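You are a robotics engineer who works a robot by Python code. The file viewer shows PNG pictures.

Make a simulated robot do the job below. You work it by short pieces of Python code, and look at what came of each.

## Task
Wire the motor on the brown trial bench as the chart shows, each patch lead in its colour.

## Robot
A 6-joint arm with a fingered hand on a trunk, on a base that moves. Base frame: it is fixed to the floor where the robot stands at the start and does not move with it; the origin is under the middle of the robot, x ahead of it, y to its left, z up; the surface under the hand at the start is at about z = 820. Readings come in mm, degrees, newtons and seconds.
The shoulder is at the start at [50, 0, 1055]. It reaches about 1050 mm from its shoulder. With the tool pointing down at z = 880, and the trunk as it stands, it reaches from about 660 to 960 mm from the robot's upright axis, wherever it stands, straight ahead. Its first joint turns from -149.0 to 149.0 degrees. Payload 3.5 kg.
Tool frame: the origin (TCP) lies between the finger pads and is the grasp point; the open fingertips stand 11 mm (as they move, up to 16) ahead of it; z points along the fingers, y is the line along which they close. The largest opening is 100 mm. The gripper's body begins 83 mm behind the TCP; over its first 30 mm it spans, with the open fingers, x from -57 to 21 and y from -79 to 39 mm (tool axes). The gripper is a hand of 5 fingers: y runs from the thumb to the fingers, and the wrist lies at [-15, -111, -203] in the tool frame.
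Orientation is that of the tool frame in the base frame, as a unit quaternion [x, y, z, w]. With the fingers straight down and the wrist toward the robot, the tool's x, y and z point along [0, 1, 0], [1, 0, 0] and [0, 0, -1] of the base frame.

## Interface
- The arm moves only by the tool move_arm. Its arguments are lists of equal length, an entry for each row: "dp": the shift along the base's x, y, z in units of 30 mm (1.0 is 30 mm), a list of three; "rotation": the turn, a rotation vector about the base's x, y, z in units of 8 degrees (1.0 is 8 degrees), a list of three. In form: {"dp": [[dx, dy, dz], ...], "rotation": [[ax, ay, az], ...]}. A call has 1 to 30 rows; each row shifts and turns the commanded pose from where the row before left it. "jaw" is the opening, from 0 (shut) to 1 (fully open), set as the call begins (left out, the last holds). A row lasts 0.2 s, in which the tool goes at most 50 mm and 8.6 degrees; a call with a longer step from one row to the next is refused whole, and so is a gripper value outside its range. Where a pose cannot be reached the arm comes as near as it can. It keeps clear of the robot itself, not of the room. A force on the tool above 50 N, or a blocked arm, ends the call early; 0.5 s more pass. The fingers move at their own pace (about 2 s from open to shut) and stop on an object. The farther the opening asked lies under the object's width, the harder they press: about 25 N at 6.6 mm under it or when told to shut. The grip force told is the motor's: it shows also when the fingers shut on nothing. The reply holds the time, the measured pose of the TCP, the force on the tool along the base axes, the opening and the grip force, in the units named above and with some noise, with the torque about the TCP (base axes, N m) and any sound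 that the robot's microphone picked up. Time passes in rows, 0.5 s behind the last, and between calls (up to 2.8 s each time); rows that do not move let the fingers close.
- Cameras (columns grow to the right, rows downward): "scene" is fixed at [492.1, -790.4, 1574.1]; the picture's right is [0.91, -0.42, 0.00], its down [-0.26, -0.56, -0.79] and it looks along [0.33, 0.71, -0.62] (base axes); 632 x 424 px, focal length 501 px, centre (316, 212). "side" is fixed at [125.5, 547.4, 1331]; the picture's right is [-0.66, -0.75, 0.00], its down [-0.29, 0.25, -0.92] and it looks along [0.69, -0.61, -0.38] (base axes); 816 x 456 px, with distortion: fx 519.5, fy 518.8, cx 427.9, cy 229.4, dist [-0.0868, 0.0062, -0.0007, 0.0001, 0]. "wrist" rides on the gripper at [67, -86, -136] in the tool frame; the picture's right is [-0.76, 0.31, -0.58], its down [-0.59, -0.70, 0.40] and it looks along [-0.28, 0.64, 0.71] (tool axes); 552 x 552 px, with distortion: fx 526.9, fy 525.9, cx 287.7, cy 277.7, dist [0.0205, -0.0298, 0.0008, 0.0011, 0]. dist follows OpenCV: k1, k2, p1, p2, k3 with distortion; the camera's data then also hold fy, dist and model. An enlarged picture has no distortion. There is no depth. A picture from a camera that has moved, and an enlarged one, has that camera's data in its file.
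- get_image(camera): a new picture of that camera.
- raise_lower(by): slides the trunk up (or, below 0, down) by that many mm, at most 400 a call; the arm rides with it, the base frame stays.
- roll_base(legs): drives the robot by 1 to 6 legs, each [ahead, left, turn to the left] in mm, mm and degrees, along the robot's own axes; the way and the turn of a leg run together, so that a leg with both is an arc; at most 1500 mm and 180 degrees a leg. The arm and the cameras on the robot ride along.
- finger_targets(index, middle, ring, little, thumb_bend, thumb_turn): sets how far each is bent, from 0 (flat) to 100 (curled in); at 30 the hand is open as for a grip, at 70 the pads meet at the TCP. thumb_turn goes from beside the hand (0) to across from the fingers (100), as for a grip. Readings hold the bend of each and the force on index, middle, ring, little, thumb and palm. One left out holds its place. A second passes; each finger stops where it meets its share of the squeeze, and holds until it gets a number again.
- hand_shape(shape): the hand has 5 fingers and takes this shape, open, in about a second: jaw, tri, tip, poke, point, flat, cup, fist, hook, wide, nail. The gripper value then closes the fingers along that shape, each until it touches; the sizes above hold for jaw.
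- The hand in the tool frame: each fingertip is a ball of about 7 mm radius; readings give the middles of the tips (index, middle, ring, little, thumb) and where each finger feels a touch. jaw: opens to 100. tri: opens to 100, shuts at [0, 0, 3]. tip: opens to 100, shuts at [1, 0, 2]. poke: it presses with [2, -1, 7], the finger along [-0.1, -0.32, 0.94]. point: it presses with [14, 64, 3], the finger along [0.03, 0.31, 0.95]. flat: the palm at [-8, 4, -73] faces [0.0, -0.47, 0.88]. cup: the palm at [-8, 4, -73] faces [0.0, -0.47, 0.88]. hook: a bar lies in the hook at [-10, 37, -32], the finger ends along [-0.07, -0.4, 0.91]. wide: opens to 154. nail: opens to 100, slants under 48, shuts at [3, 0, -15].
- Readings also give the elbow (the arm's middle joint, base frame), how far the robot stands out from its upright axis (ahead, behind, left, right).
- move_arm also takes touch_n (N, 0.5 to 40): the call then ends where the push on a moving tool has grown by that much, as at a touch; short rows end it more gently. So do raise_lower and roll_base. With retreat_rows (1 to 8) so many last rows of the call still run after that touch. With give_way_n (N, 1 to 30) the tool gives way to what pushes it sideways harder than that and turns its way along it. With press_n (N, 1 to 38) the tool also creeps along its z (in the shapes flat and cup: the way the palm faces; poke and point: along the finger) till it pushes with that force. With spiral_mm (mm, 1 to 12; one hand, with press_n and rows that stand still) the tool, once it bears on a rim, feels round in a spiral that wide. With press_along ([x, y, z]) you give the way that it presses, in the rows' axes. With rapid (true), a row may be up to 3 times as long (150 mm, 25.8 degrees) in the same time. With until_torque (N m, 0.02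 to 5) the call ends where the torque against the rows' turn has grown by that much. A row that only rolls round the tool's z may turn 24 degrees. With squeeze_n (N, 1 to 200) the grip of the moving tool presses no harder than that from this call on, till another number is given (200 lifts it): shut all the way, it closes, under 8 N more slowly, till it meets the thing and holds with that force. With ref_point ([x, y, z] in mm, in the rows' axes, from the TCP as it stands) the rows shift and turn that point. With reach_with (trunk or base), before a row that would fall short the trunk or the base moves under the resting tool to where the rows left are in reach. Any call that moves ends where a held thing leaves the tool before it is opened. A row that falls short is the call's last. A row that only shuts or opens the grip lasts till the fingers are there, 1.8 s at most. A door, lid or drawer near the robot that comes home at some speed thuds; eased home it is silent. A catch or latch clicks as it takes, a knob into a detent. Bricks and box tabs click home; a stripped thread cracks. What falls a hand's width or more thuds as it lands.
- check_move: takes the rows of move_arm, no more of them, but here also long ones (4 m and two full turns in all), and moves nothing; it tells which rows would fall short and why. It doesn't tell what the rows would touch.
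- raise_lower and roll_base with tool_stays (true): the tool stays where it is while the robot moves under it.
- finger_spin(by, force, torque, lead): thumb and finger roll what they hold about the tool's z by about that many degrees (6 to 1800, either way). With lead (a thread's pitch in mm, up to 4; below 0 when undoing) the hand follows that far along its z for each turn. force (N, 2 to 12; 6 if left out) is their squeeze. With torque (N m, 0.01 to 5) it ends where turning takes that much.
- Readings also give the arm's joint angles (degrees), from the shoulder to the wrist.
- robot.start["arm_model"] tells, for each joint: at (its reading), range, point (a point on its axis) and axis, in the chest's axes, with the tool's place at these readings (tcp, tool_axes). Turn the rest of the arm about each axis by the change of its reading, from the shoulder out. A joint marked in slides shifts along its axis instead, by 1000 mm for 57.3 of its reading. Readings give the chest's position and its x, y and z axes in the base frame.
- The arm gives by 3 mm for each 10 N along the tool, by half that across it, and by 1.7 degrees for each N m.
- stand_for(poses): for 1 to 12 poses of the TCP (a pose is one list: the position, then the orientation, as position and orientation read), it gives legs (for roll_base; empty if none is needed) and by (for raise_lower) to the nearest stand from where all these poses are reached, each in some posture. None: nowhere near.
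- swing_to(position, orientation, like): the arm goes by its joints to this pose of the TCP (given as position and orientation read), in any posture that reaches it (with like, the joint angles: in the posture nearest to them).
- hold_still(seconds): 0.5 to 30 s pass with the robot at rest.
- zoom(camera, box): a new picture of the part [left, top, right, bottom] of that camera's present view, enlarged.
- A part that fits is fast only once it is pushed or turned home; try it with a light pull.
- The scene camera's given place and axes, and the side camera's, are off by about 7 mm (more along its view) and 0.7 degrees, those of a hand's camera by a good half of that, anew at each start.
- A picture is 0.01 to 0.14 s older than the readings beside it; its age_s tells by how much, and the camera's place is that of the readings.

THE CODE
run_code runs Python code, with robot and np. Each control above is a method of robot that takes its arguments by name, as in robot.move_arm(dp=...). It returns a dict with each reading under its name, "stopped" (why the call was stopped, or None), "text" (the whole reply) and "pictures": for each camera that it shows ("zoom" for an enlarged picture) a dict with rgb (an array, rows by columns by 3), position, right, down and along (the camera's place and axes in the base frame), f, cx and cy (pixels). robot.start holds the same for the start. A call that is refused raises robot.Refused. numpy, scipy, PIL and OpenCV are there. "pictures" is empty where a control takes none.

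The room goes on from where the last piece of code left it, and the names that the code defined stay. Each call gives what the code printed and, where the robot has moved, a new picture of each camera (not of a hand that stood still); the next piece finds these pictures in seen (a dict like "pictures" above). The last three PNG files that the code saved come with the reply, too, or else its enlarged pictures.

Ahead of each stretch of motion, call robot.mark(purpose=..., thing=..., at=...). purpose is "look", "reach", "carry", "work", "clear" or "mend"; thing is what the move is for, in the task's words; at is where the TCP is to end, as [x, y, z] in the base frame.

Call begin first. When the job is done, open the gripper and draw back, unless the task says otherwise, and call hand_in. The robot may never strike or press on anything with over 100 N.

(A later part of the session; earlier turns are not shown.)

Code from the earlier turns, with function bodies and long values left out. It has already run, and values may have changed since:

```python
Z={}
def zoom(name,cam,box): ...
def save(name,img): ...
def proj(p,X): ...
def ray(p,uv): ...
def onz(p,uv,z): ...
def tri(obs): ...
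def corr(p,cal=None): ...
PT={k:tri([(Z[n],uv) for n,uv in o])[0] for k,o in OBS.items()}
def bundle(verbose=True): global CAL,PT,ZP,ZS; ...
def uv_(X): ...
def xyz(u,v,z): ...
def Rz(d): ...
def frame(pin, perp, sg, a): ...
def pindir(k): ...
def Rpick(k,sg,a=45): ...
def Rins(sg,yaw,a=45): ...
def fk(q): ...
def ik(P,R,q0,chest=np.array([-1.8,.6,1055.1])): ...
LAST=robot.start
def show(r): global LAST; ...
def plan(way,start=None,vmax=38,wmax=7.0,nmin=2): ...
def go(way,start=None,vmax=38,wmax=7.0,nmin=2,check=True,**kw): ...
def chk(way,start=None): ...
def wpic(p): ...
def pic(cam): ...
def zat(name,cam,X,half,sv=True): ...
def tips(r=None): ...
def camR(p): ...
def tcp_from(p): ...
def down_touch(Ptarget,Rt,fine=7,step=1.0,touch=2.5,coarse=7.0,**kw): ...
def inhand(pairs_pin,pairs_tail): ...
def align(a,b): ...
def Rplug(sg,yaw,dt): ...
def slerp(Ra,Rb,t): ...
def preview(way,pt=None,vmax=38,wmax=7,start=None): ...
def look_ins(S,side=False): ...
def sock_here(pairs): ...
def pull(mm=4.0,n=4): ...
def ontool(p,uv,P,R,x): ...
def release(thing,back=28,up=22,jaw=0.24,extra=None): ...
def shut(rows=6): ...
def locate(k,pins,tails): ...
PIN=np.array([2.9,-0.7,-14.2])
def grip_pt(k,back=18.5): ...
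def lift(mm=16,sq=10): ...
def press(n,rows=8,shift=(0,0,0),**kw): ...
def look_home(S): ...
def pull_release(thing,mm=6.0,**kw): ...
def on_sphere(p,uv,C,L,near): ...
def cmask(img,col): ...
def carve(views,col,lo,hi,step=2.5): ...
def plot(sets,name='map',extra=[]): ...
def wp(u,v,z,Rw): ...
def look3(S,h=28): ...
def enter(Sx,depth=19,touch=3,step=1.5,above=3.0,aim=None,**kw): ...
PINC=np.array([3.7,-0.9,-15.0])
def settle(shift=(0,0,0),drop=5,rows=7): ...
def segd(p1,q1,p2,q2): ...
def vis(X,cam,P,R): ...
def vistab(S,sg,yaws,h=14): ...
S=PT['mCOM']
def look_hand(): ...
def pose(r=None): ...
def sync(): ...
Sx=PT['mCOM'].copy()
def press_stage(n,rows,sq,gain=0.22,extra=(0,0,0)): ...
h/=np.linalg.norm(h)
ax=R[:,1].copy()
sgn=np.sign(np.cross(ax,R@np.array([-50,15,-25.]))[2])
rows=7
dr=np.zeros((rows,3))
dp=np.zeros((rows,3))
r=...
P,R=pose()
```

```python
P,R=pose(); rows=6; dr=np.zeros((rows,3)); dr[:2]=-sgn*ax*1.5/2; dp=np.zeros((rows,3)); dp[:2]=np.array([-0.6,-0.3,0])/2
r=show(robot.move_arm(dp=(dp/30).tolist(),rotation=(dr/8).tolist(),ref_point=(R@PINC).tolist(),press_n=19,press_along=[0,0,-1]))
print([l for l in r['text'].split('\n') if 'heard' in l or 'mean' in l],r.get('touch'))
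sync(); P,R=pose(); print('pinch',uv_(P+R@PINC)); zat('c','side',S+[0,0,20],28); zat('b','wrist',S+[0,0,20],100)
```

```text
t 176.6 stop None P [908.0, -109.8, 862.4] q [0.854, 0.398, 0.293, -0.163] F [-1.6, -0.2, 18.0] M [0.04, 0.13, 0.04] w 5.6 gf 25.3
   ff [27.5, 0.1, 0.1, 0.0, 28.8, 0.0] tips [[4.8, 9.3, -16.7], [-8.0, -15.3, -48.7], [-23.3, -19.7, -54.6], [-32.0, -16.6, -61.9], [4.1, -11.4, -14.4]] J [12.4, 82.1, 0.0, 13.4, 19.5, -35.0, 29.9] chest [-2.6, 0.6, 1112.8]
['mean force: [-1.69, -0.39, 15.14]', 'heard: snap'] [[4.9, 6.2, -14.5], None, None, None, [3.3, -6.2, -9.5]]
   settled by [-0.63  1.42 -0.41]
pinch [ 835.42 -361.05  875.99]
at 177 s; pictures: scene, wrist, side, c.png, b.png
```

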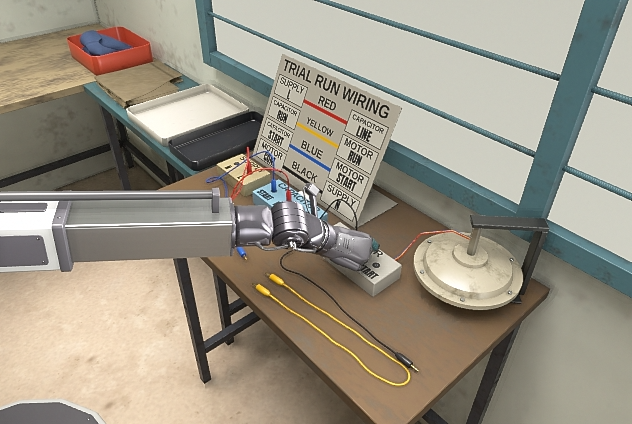

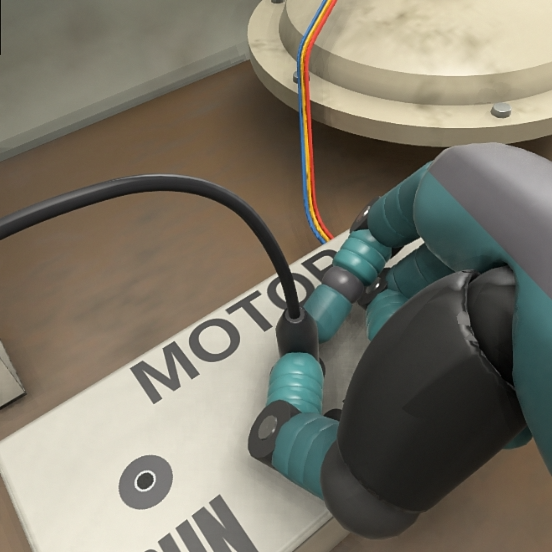

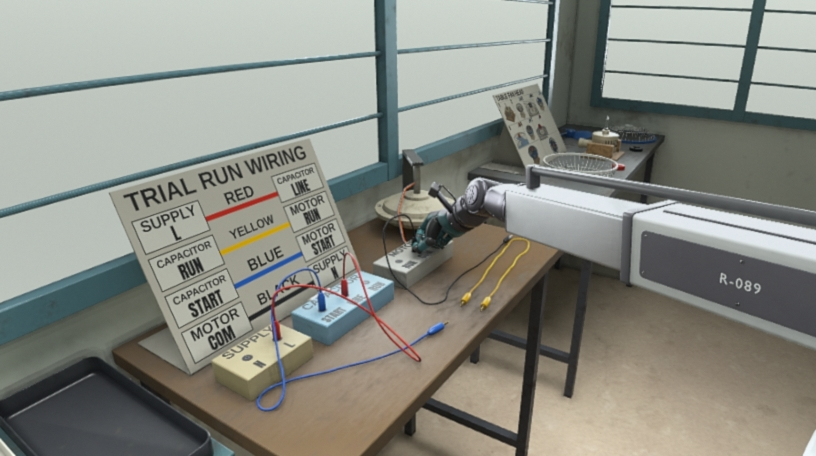

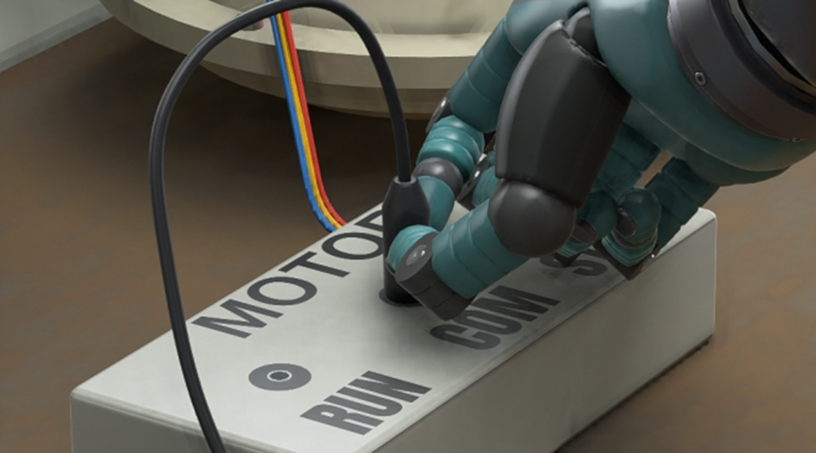

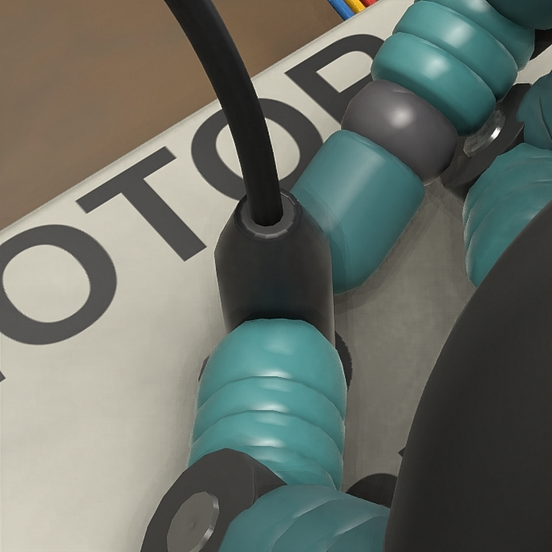

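```python
def pull_release(thing,mm=None,**kw):
    if mm is None: mm=(LAST['ft_force'][2]+3.5)/2.1
    z0=pose()[0][2]; r=pull(mm,5)
    mf=r.get('mean force',r['ft_force']); ok=(mf[2]<-1.8) and (pose()[0][2]-z0<4.0)
    print('holds',ok,mf,mm)
    if ok: release(thing,**kw)
    return ok
ok=pull_release('black patch lead in MOTOR COM',back=22,up=30,jaw=0.21)
zat('a','scene',xyz(790,-300,880),60); zat('c','side',xyz(800,-320,880),55)
```

```text
t 178.3 stop None P [909.1, -108.6, 863.7] q [0.855, 0.397, 0.291, -0.165] F [-2.6, -4.0, -2.3] M [0.1, 0.01, 0.0] w 5.2 gf 25.1
   ff [23.3, 0.1, 0.1, 0.1, 21.8, 0.1] tips [[5.5, 9.0, -16.2], [-8.0, -15.3, -48.7], [-23.3, -19.7, -54.6], [-32.0, -16.6, -61.9], [3.7, -11.1, -14.0]] J [12.3, 82.4, 0.0, 13.4, 19.4, -35.5, 30.2] chest [-1.4, 0.5, 1112.4]
   dz 1.7 ['mean force: [-0.47, -3.14, -0.94]']
holds False [-0.47, -3.14, -0.94] 10.238095238095237
at 178 s; pictures: scene, wrist, side, a.png, c.png
```

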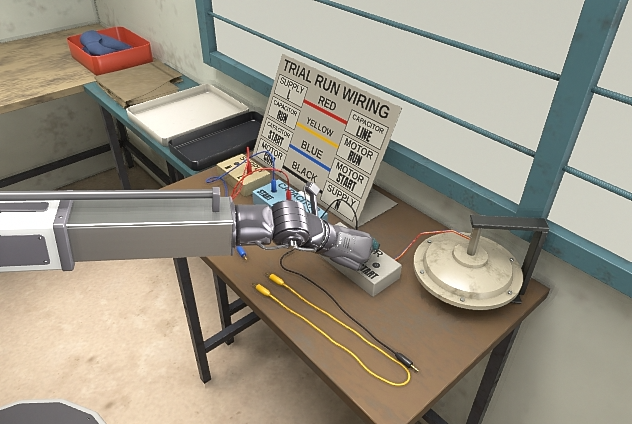

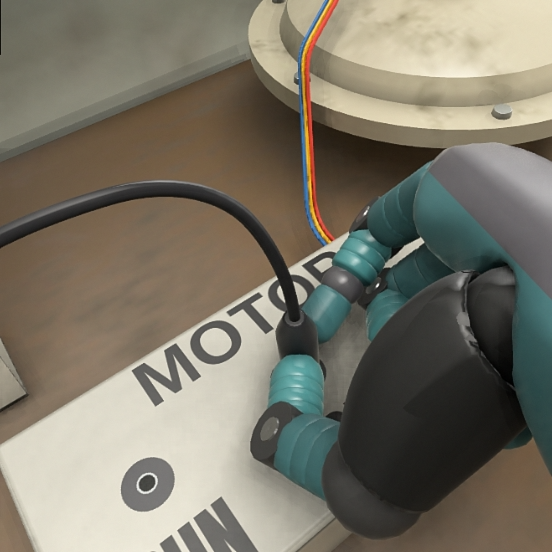

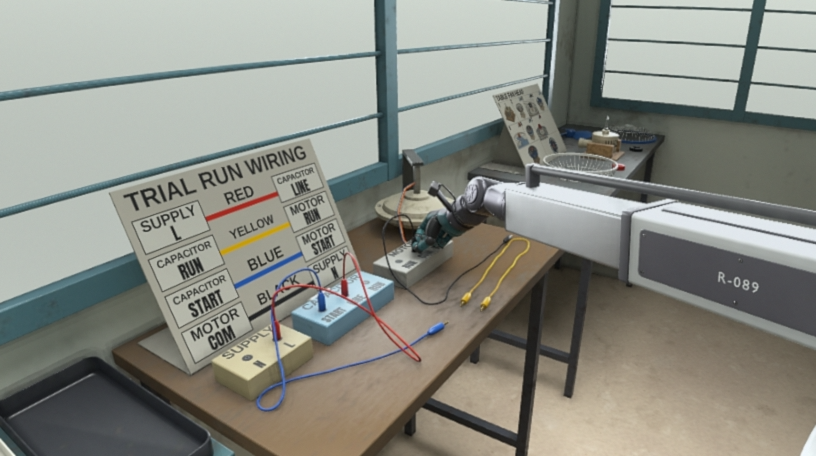

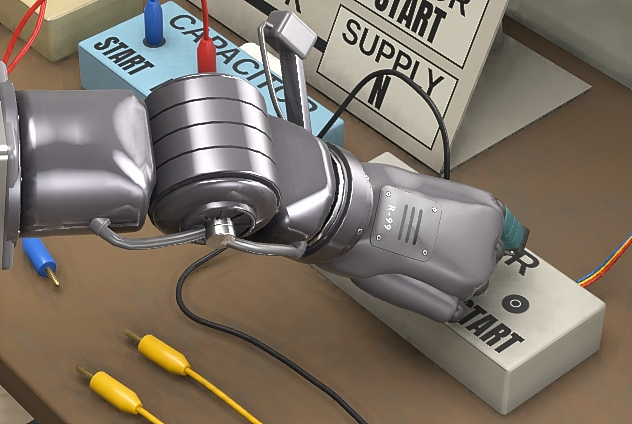

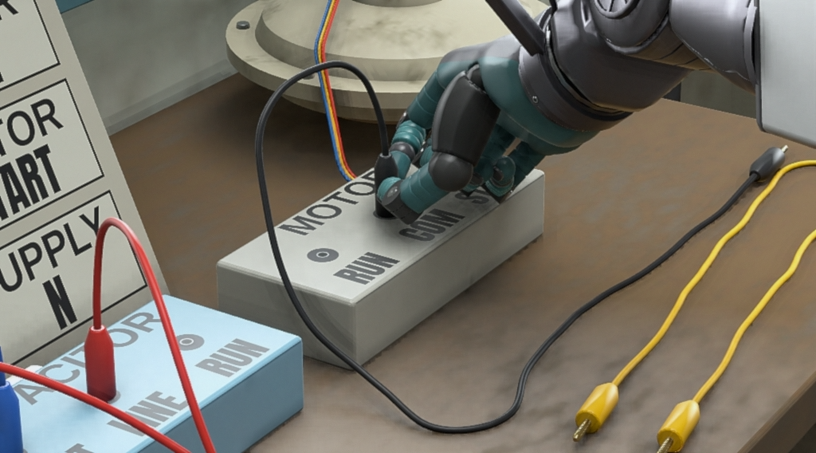

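```python
r=pull(1.5,1)
if r['mean force'][2]<-2: release('black patch lead in MOTOR COM',back=22,up=30,jaw=0.21)
zat('a','scene',xyz(790,-270,880),60); zat('c','side',xyz(800,-290,880),55)
```

```text
t 179.2 stop None P [909.4, -108.4, 864.1] q [0.855, 0.396, 0.291, -0.166] F [-3.1, -1.3, -3.8] M [0.09, 0.04, -0.02] w 5.1 gf 25.3
   ff [22.0, 0.1, 0.0, 0.1, 22.6, 0.0] tips [[5.5, 9.0, -16.2], [-8.0, -15.3, -48.7], [-23.3, -19.7, -54.6], [-32.0, -16.6, -61.9], [3.7, -11.1, -14.0]] J [12.3, 82.4, 0.0, 13.4, 19.3, -35.6, 30.2] chest [-1.4, 0.6, 1112.4]
   dz 0.4 ['mean force: [-3.31, -2.65, -3.67]']
t 182.1 stop None P [895.8, -126.1, 896.1] q [0.855, 0.396, 0.291, -0.166] F [-0.3, -0.7, 0.0] M [-0.03, 0.03, -0.04] w 21.6 gf 0.2
   ff [0.0, 0.1, 0.0, 0.0, 0.0, 0.0] tips [[2.9, 18.0, -14.3], [-9.2, -11.8, -31.8], [-23.2, -17.2, -41.3], [-33.3, -16.7, -49.6], [2.4, -18.6, -15.2]] J [14.0, 84.8, 0.0, 12.7, 20.1, -38.4, 29.0] chest [-1.6, 0.8, 1112.4]
at 182 s; pictures: scene, wrist, side, a.png, c.png
```

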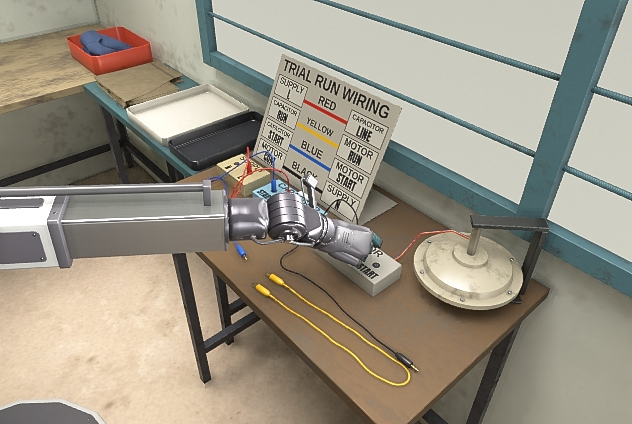

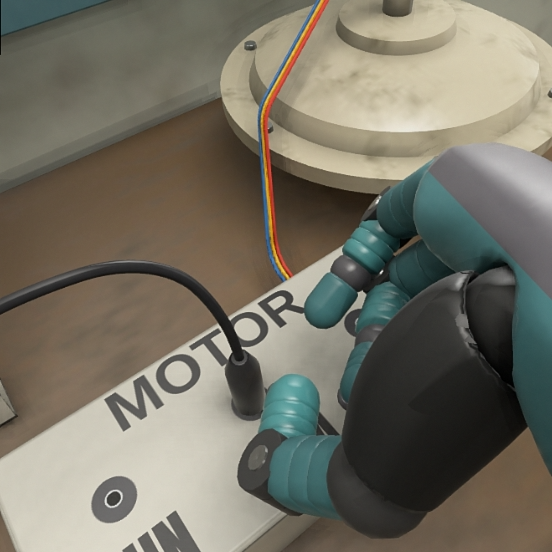

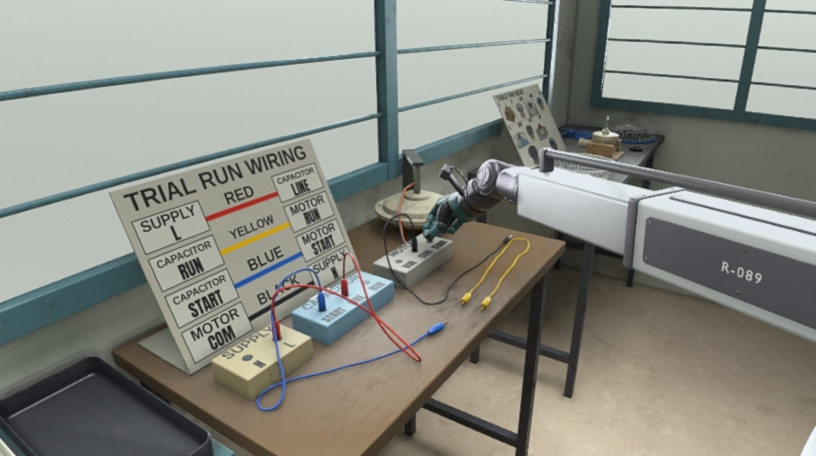

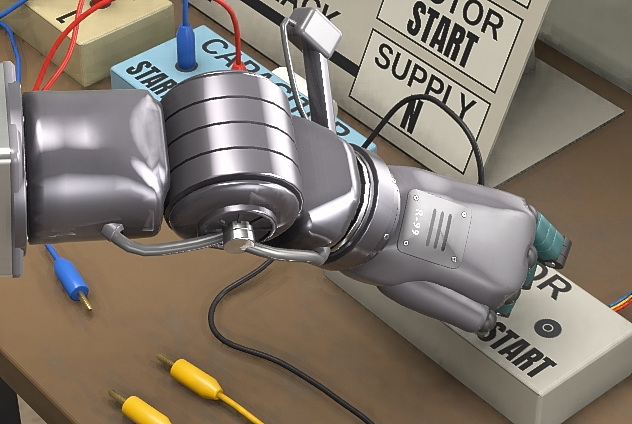

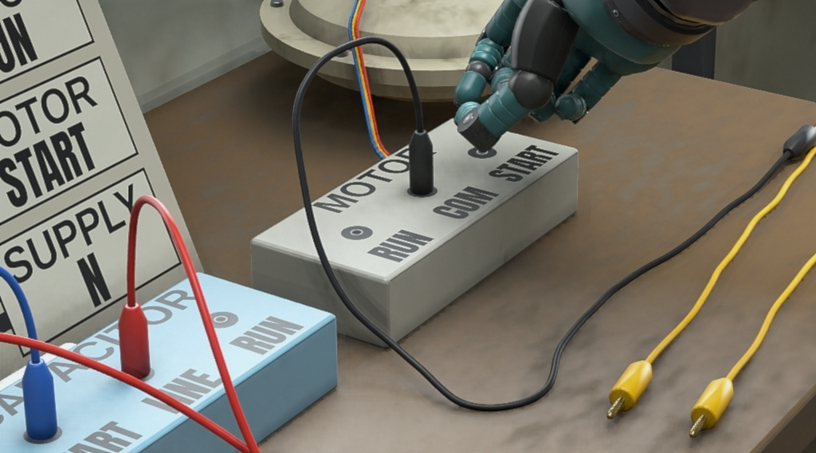

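```python
sc0=dict(robot.start['pictures']['scene']); sc0['cam']='scene'
def plen(pts):
    X=np.array([onz(corr(sc0),a,823) for a in pts]); return np.linalg.norm(np.diff(X,axis=0),axis=1).sum()
print('blue',plen([(236,247),(222,235),(207,222),(193,209),(184,197),(176,190),(168,187.5),(161,190),(158,196),(162,203),(180,219),(198,232),(208,244),(221,255)]))
print('black',plen([(417,331),(395,319),(375,307),(357,293),(340,285),(322,271),(305,262),(294,258),(286,261),(285,268),(295,276),(318,288),(338,302),(358,315),(378,328),(392,337),(405,344)]))
print('yellow',plen([(284,285),(300,297),(325,312),(350,327),(368,342),(390,355),(405,363),(412,373),(408,381),(398,382),(380,374),(362,363),(347,349),(330,340),(312,323),(290,310),(270,295)]))
for a,c in [((430,96),(345,47)),((403,104),(308,85)),((376,135),(297,130)),((470,140),(392,45))]:
    X,e=tri([(corr(Z['a']),a),(corr(Z['c']),c)]); print('black arch',uv_(X),np.array(e))
zat('d','scene',xyz(740,-30,880),70); zat('e','side',xyz(740,-30,880),95)
BL=carve([Z['d'],Z['e']],'b',(620,-220,820),(900,150,990)); RD=carve([Z['d'],Z['e']],'r',(620,-220,820),(860,80,990))
plot([(BL,(0,0,255)),(RD,(220,0,0))])
```

```text
blue 657.5605573409508
black 663.5272746395252
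yellow 666.3944354549392
black arch [ 848.01 -305.4   959.53] [1.27 1.27]
black arch [ 850.85 -281.96  943.41] [2.65 2.65]
black arch [ 844.29 -268.93  921.34] [8.02 8.02]
black arch [ 845.51 -342.41  949.34] [1.42 1.42]
at 182 s; pictures: d.png, e.png, map.png
```

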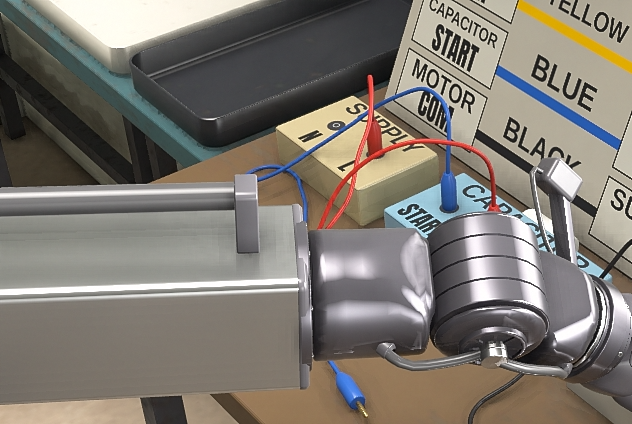

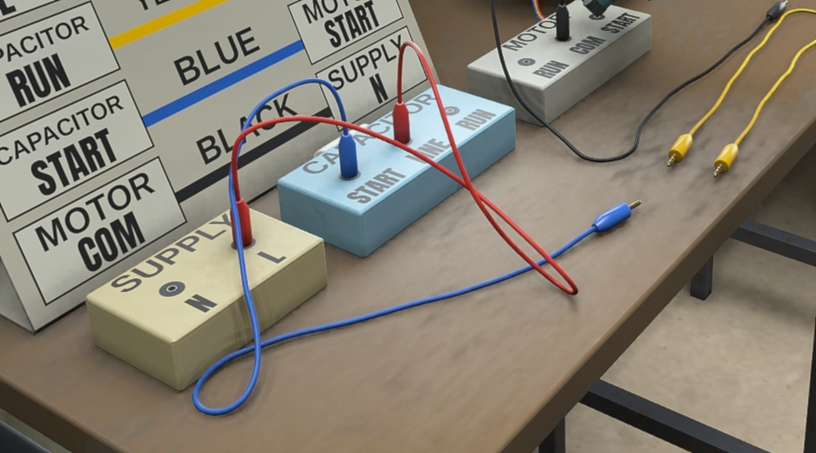

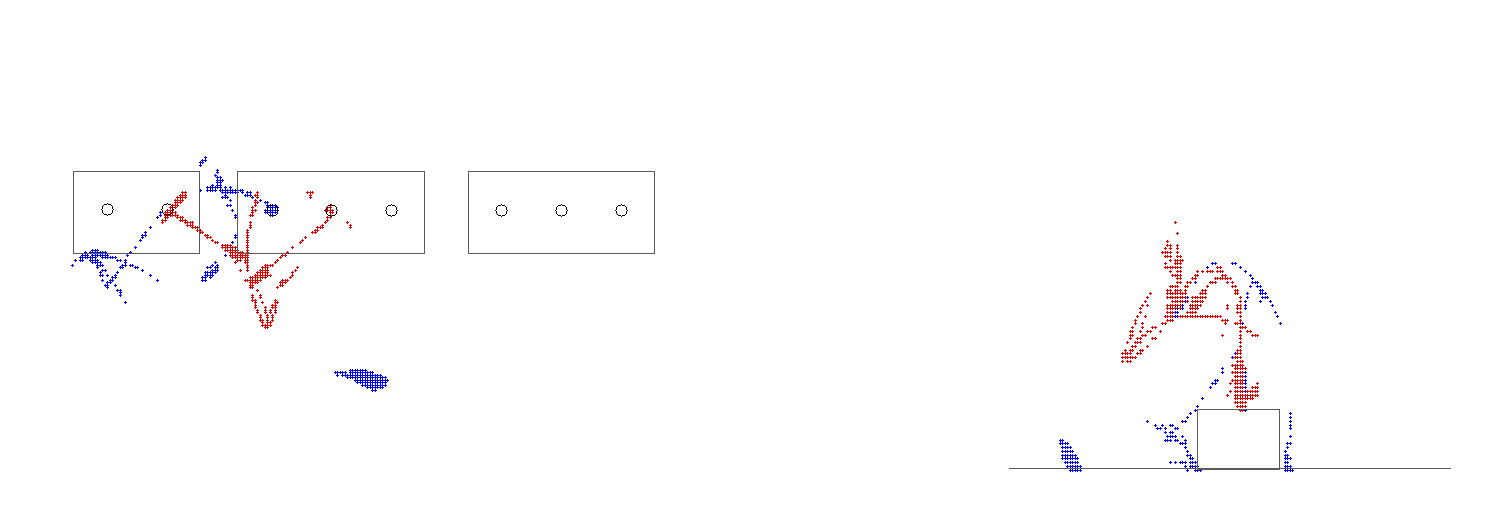

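```python
zat('a','scene',xyz(660,-290,827),32); print(proj(corr(Z['a']),[PT[k] for k in('Y1p','Y1t','Y2p','Y2t')]).round(1).tolist())
locate('Y2',[('a',tuple(proj(corr(Z['a']),PT['Y2p'])[0])),('e',(719,174))],[('a',tuple(proj(corr(Z['a']),PT['Y2t'])[0])),('e',(734,146))]) if False else None
print(proj(corr(Z['e']),[PT[k] for k in('Y2p','Y2t')]).round(1).tolist())
G=grip_pt('Y2',18); Rg=Rpick('Y2',1,30); Pt=np.array([G[0],G[1],839.0])-1.5*Rg[:,1]-Rg@PIN
P,R=pose()
way=[wp(745,-375,935,slerp(R,Rg,.35)),wp(655,-320,900,slerp(R,Rg,.88)),(Pt+[0,0,24],Rg),(Pt,Rg)]
preview(way,vmax=25,wmax=7)
```

```text
[[292.2, 144.8], [409.3, 221.4], [200.5, 213.7], [318.0, 294.7]]
[[714.5, 175.9], [735.4, 145.1]]
0 pinch [ 812. -376.  913.] pin  cam [ 745. -329. 1052.] wrist [ 645. -372. 1054.] little [ 782. -437.  911.] [ 15.  85.  13.  22. -40.  26.]
2 pinch [ 773. -379.  930.] pin  cam [ 697. -342. 1068.] wrist [ 607. -404. 1072.] little [ 754. -445.  930.] [ 19.  87.  12.  34. -47.   6.]
4 pinch [ 730. -370.  934.] pin  cam [ 647. -346. 1071.] wrist [ 575. -427. 1078.] little [ 728. -438.  937.] [ 22.  87.  11.  42. -57. -11.]
6 pinch [ 690. -346.  922.] pin  cam [ 604. -339. 1059.] wrist [ 555. -436. 1070.] little [ 706. -413.  927.] [ 24.  86.  10.  46. -67. -26.]
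8 pinch [ 657. -321.  902.] pin  cam [ 571. -329. 1039.] wrist [ 544. -433. 1053.] little [ 687. -382.  909.] [ 24.  85.  10.  47. -75. -38.]
10 pinch [ 635. -302.  863.] pin  cam [ 551. -318. 1000.] wrist [ 540. -425. 1017.] little [ 673. -358.  872.] [ 24.  82.  10.  47. -78. -46.]
12 pinch [ 635. -302.  839.] pin  cam [ 551. -318.  977.] wrist [ 540. -425.  994.] little [ 673. -358.  848.] [ 24.  80.  10.  47. -76. -48.]
every row is in reach
at 182 s; pictures: scene, wrist, side, a.png
```

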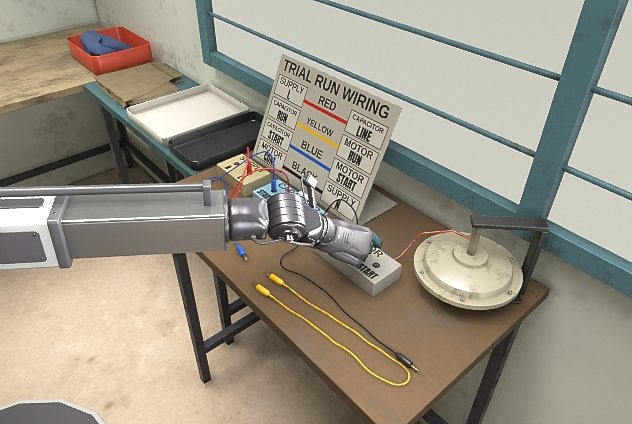

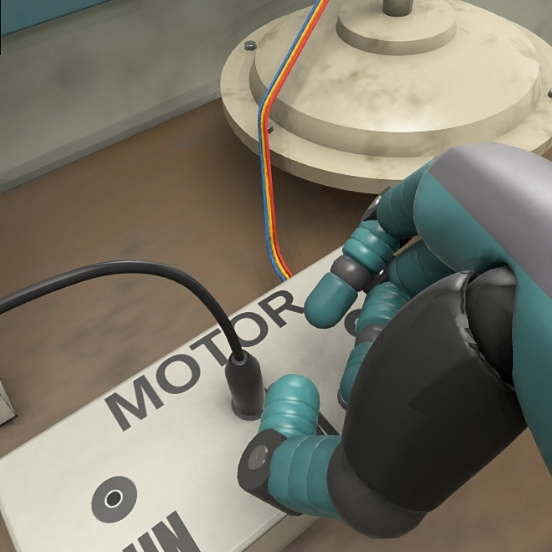

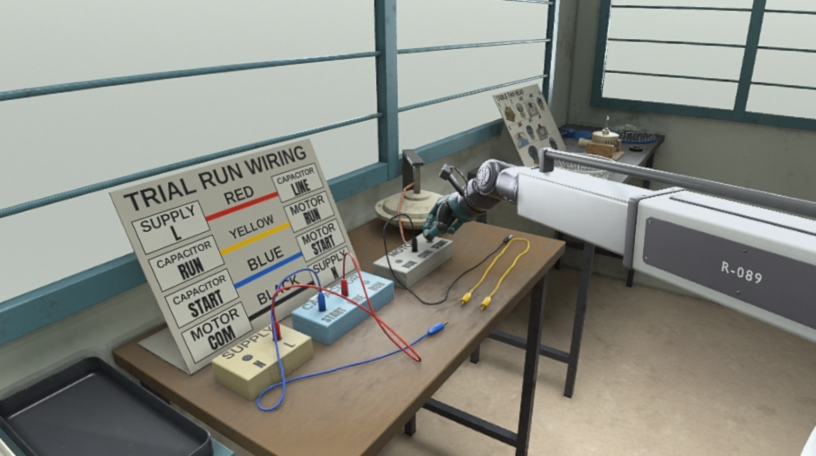

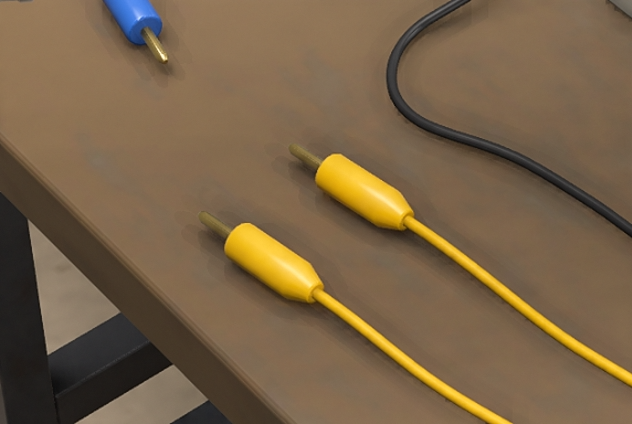

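```python
preview(way,vmax=25,wmax=7)
p,_=pic('scene'); save('a',p['rgb'])
p,_=pic('side'); save('b',p['rgb'])
zat('c','scene',PT['Y2t'],50)
print(uv_(PT['Y2t']),uv_(PT['Y2p']),uv_(G))
```

```text
0 pinch [ 812. -376.  913.] pin  cam [ 745. -329. 1052.] wrist [ 645. -372. 1054.] little [ 782. -437.  911.] [ 15.  85.  13.  22. -40.  26.]
2 pinch [ 773. -379.  930.] pin  cam [ 697. -342. 1068.] wrist [ 607. -404. 1072.] little [ 754. -445.  930.] [ 19.  87.  12.  34. -47.   6.]
4 pinch [ 730. -370.  934.] pin  cam [ 647. -346. 1071.] wrist [ 575. -427. 1078.] little [ 728. -438.  937.] [ 22.  87.  11.  42. -57. -11.]
6 pinch [ 690. -346.  922.] pin  cam [ 604. -339. 1059.] wrist [ 555. -436. 1070.] little [ 706. -413.  927.] [ 24.  86.  10.  46. -67. -26.]
8 pinch [ 657. -321.  902.] pin  cam [ 571. -329. 1039.] wrist [ 544. -433. 1053.] little [ 687. -382.  909.] [ 24.  85.  10.  47. -75. -38.]
10 pinch [ 635. -302.  863.] pin  cam [ 551. -318. 1000.] wrist [ 540. -425. 1017.] little [ 673. -358.  872.] [ 24.  82.  10.  47. -78. -46.]
12 pinch [ 635. -302.  839.] pin  cam [ 551. -318.  977.] wrist [ 540. -425.  994.] little [ 673. -358.  848.] [ 24.  80.  10.  47. -76. -48.]
every row is in reach
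[ 638.64 -319.29  828.32] [ 631.81 -267.17  827.42] [ 636.3  -301.44  828.32]
at 182 s; pictures: scene, wrist, side, a.png, b.png, c.png
```

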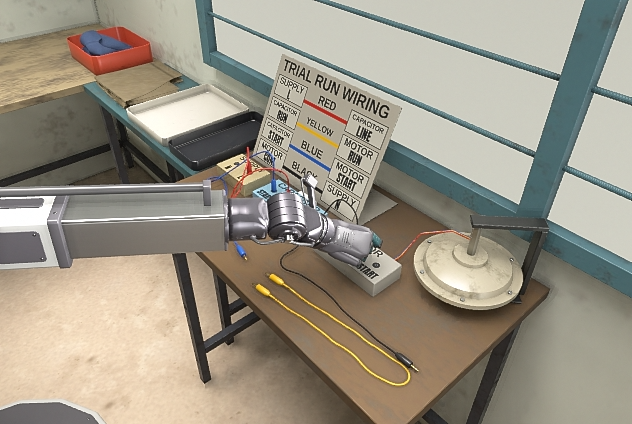

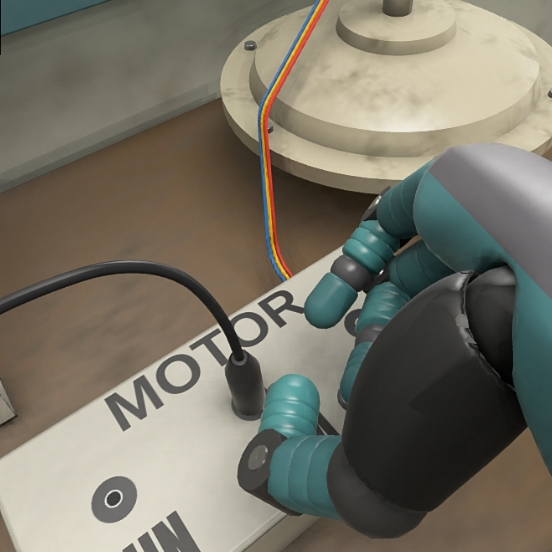

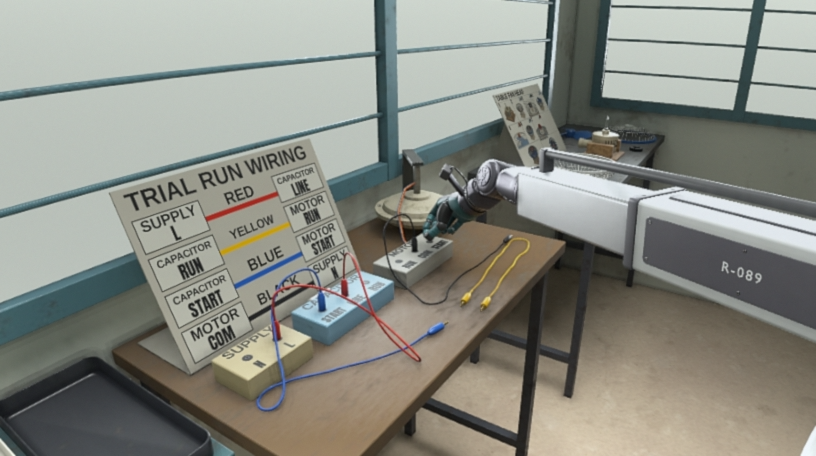

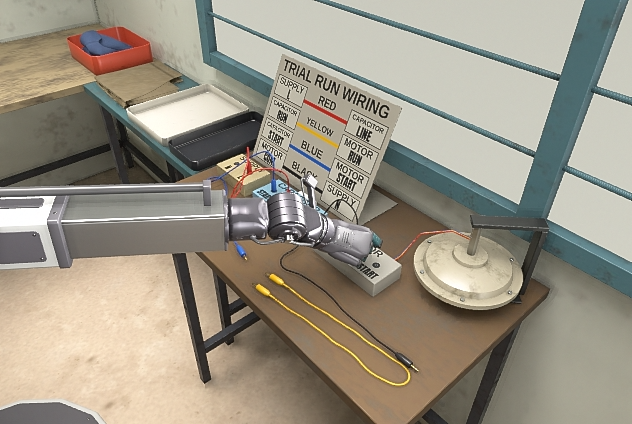

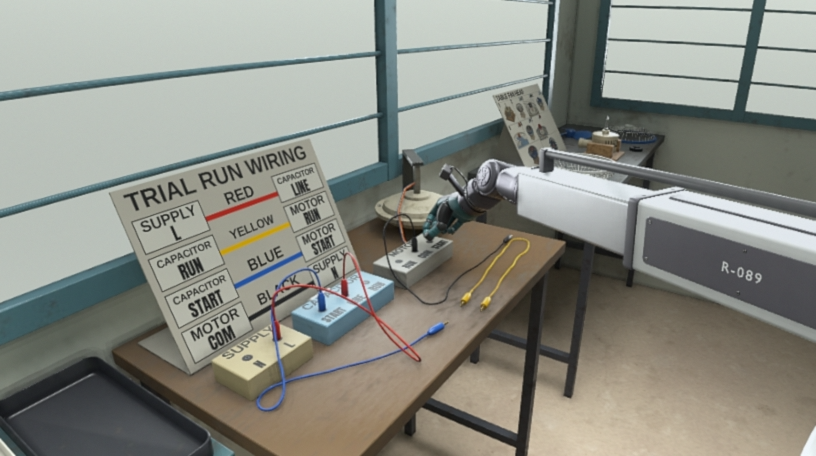

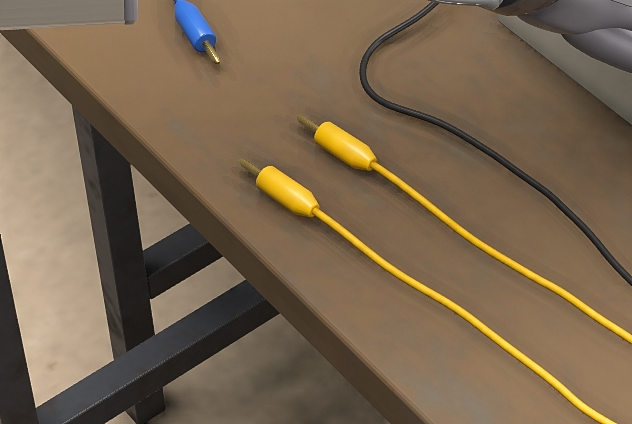

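```python
robot.mark(purpose='reach',thing='yellow patch lead, nearer plug',at=Pt.tolist())
r=go(way,vmax=25,wmax=7)
sync()
zat('a','scene',G,22); zat('b','wrist',G,110); zat('c','side',G,22)
T=tips()
for n in 'abc': print(n,proj(corr(Z[n]),[PT['Y2p'],PT['Y2t'],G,T[0],T[4]]).round(1).tolist())
print([uv_(t) for t in T])
```

```text
t 185.2 stop None P [693.7, -108.5, 826.2] q [0.526, 0.81, 0.144, -0.216] F [0.2, -0.5, 0.0] M [0.0, -0.01, -0.03] w 21.6 gf 0.0
   ff [0.1, 0.0, 0.0, 0.1, 0.0, 0.1] tips [[2.9, 18.0, -14.3], [-9.2, -11.8, -31.8], [-23.2, -17.2, -41.3], [-33.3, -16.7, -49.6], [2.4, -18.6, -15.2]] J [23.7, 79.5, 0.0, 9.9, 47.6, -76.4, -48.0] chest [-1.8, 0.7, 1112.5]
   rows 13 err [ 1.1  -0.67  0.95] [ 0.22 -0.28  0.21]
   settled by [-0.6  -0.62 -0.67]
a [[204.8, 136.5], [375.6, 254.3], [316.0, 212.2], [377.0, 130.0], [254.6, 226.3]]
b [[34.7, 196.0], [406.0, 322.2], [275.9, 276.7], [334.6, 126.2], [259.3, 359.9]]
c [[344.5, 317.5], [436.5, 181.4], [406.0, 225.2], [319.9, 147.2], [508.9, 184.6]]
[array([ 654.16, -300.16,  840.14]), array([ 627.15, -323.23,  849.03]), array([ 624.05, -340.68,  850.2 ]), array([ 626.26, -353.4 ,  852.32]), array([ 618.01, -305.94,  840.44])]
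at 185 s; pictures: scene, wrist, side, a.png, b.png, c.png
```

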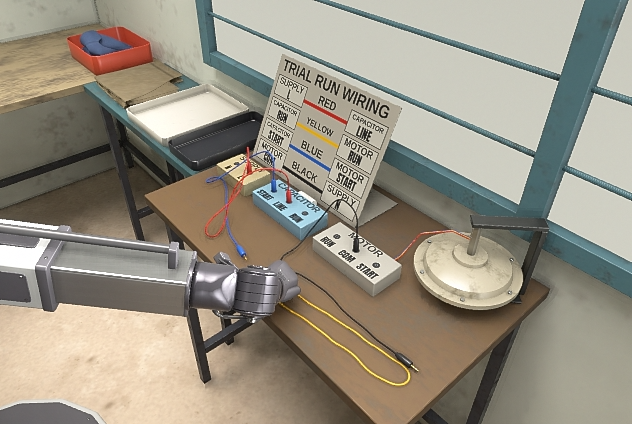

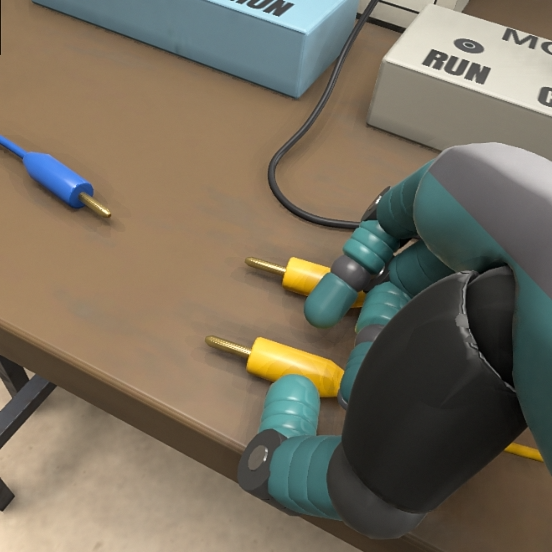

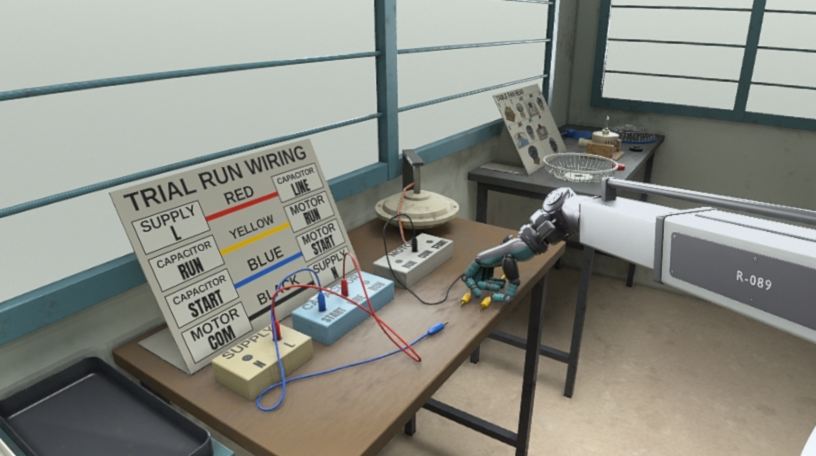

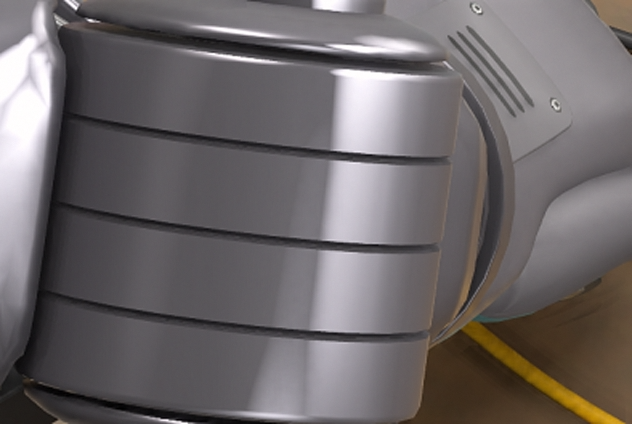

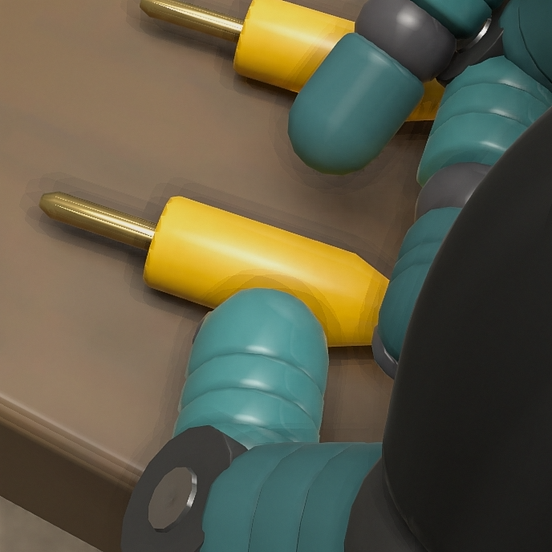

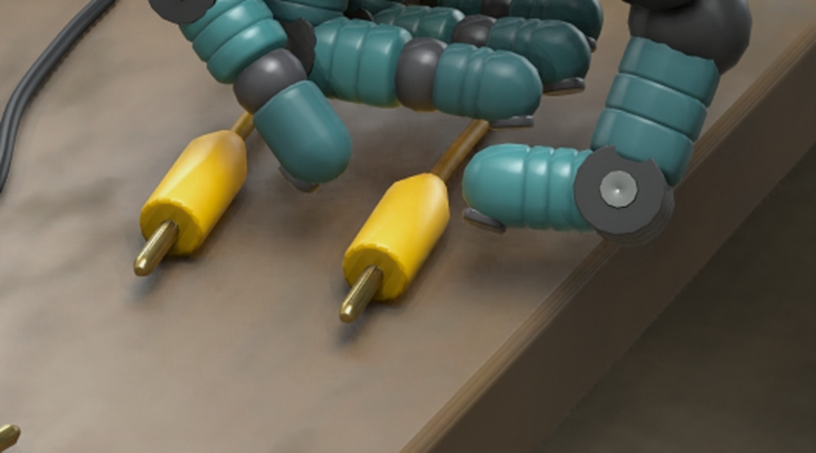

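```python
P,R=pose(); pin=P+R@PIN
sh=(G-pin); sh[2]=0; sh=sh-1.0*R[:,1]*[1,1,0]; print(uv_(sh))
robot.mark(purpose='reach',thing='yellow patch lead, nearer plug',at=(P+sh+[0,0,-10]).tolist())
r=settle(sh,drop=10)
if max(tips()[[0,4]][:,2])<831.5:
    r=shut(rows=8)
zat('b','wrist',G,110); zat('c','side',G,22)
```

```text
[0.42 1.47 0.  ]
t 187.1 stop None P [693.9, -105.6, 813.6] q [0.525, 0.811, 0.144, -0.215] F [0.8, 0.2, 3.3] M [-0.02, -0.03, 0.0] w 20.8 gf 0.1
   ff [2.6, 0.0, 0.1, 0.1, 0.7, 0.0] tips [[2.9, 18.0, -14.3], [-9.2, -11.8, -31.8], [-23.2, -17.2, -41.3], [-33.3, -16.7, -49.6], [2.4, -18.6, -15.2]] J [23.6, 78.5, 0.0, 10.0, 47.8, -75.6, -48.7] chest [-0.5, -0.1, 1112.3]
[[-1.5, 15.6, -7.2], None, None, None, [-2.3, -20.4, -7.2]] [array([ 655.14, -297.37,  827.58]), array([ 619.  , -303.23,  827.82])]
t 189.2 stop None P [692.3, -106.9, 813.5] q [0.525, 0.811, 0.144, -0.215] F [-0.6, -1.1, 3.5] M [0.02, -0.01, 0.0] w 5.9 gf 4.8
   ff [6.7, 0.1, 0.0, 0.0, 9.0, 0.0] tips [[4.5, 10.1, -15.0], [-7.8, -14.5, -44.9], [-22.6, -18.9, -51.2], [-32.1, -17.9, -59.1], [3.0, -12.7, -14.9]] J [23.6, 78.4, 0.0, 10.0, 47.8, -75.6, -48.7] chest [-0.6, -0.2, 1112.4]
[[3.6, 6.3, -14.0], None, None, None, [3.1, -8.1, -12.3]] [array([ 645.26, -298.22,  828.82]), array([ 622.85, -302.56,  827.81])]
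at 189 s; pictures: scene, wrist, side, b.png, c.png
```

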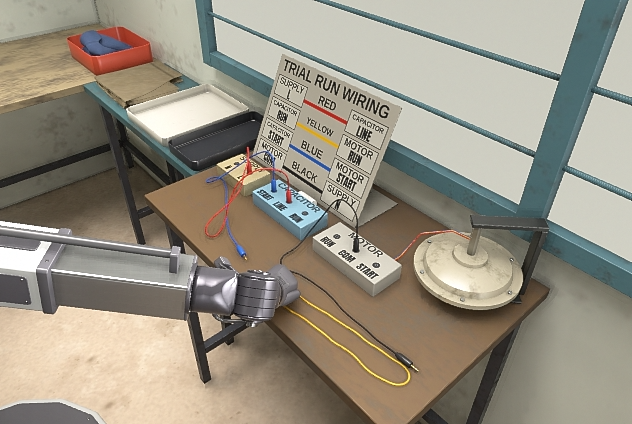

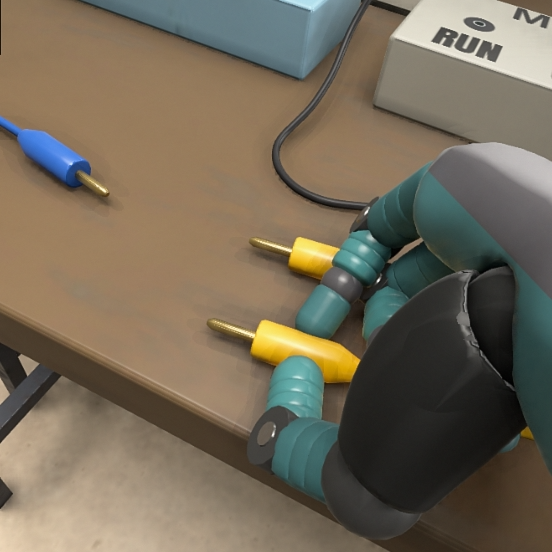

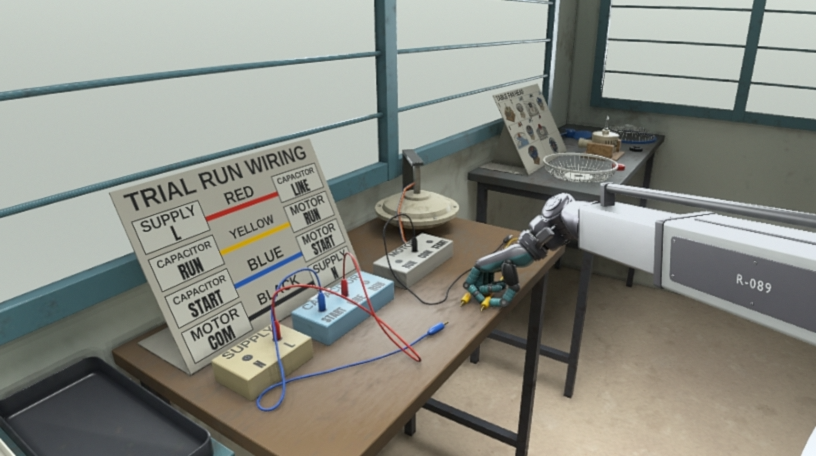

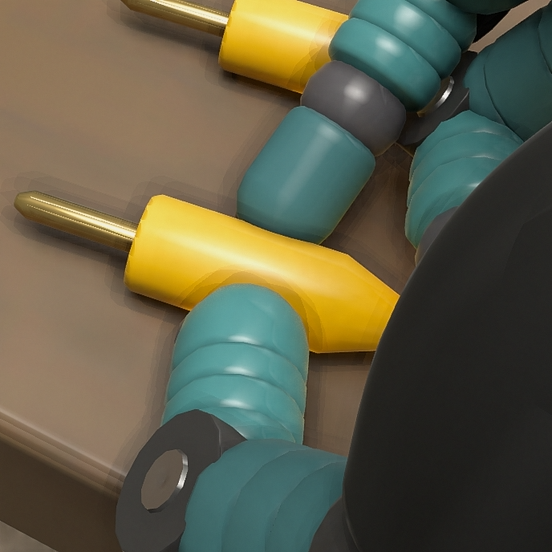

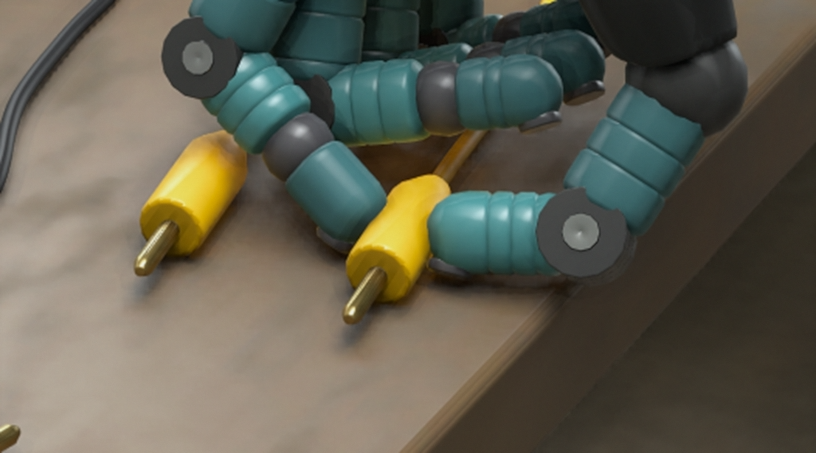

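```python
P,R=pose()
pt=(PT['Y2p']-P)@R; dt=pindir('Y2')@R
robot.mark(purpose='carry',thing='yellow patch lead, nearer plug to CAPACITOR RUN',at=(PT['cRUN']+[0,0,40]).tolist())
r=lift(); sync()
look_hand()
```

```text
t 190.5 stop None P [693.2, -105.9, 827.8] q [0.526, 0.81, 0.144, -0.215] F [0.5, -0.7, -0.6] M [0.01, -0.01, 0.04] w 5.7 gf 4.4
   ff [5.2, 0.0, 0.0, 0.0, 5.2, 0.1] tips [[4.0, 9.8, -14.6], [-7.3, -16.2, -46.0], [-23.0, -19.4, -54.1], [-32.1, -16.9, -61.1], [3.0, -12.7, -14.9]] J [23.6, 79.6, 0.0, 9.8, 47.5, -76.4, -47.8] chest [-0.3, -0.1, 1112.3]
[[3.1, 5.8, -14.6], None, None, None, [2.0, -6.6, -12.9]]
   settled by [-0.78 -0.56 -0.2 ]
a pin,face,tail [[250.4, 166.2], [299.3, 200.6], [394.3, 267.3]]
b pin,face,tail [[73.4, 206.0], [224.8, 258.5], [521.2, 361.3]]
c pin,face,tail [[366.1, 279.9], [396.2, 238.0], [450.4, 162.3]]
at 190 s; pictures: scene, wrist, side, a.png, b.png, c.png
```

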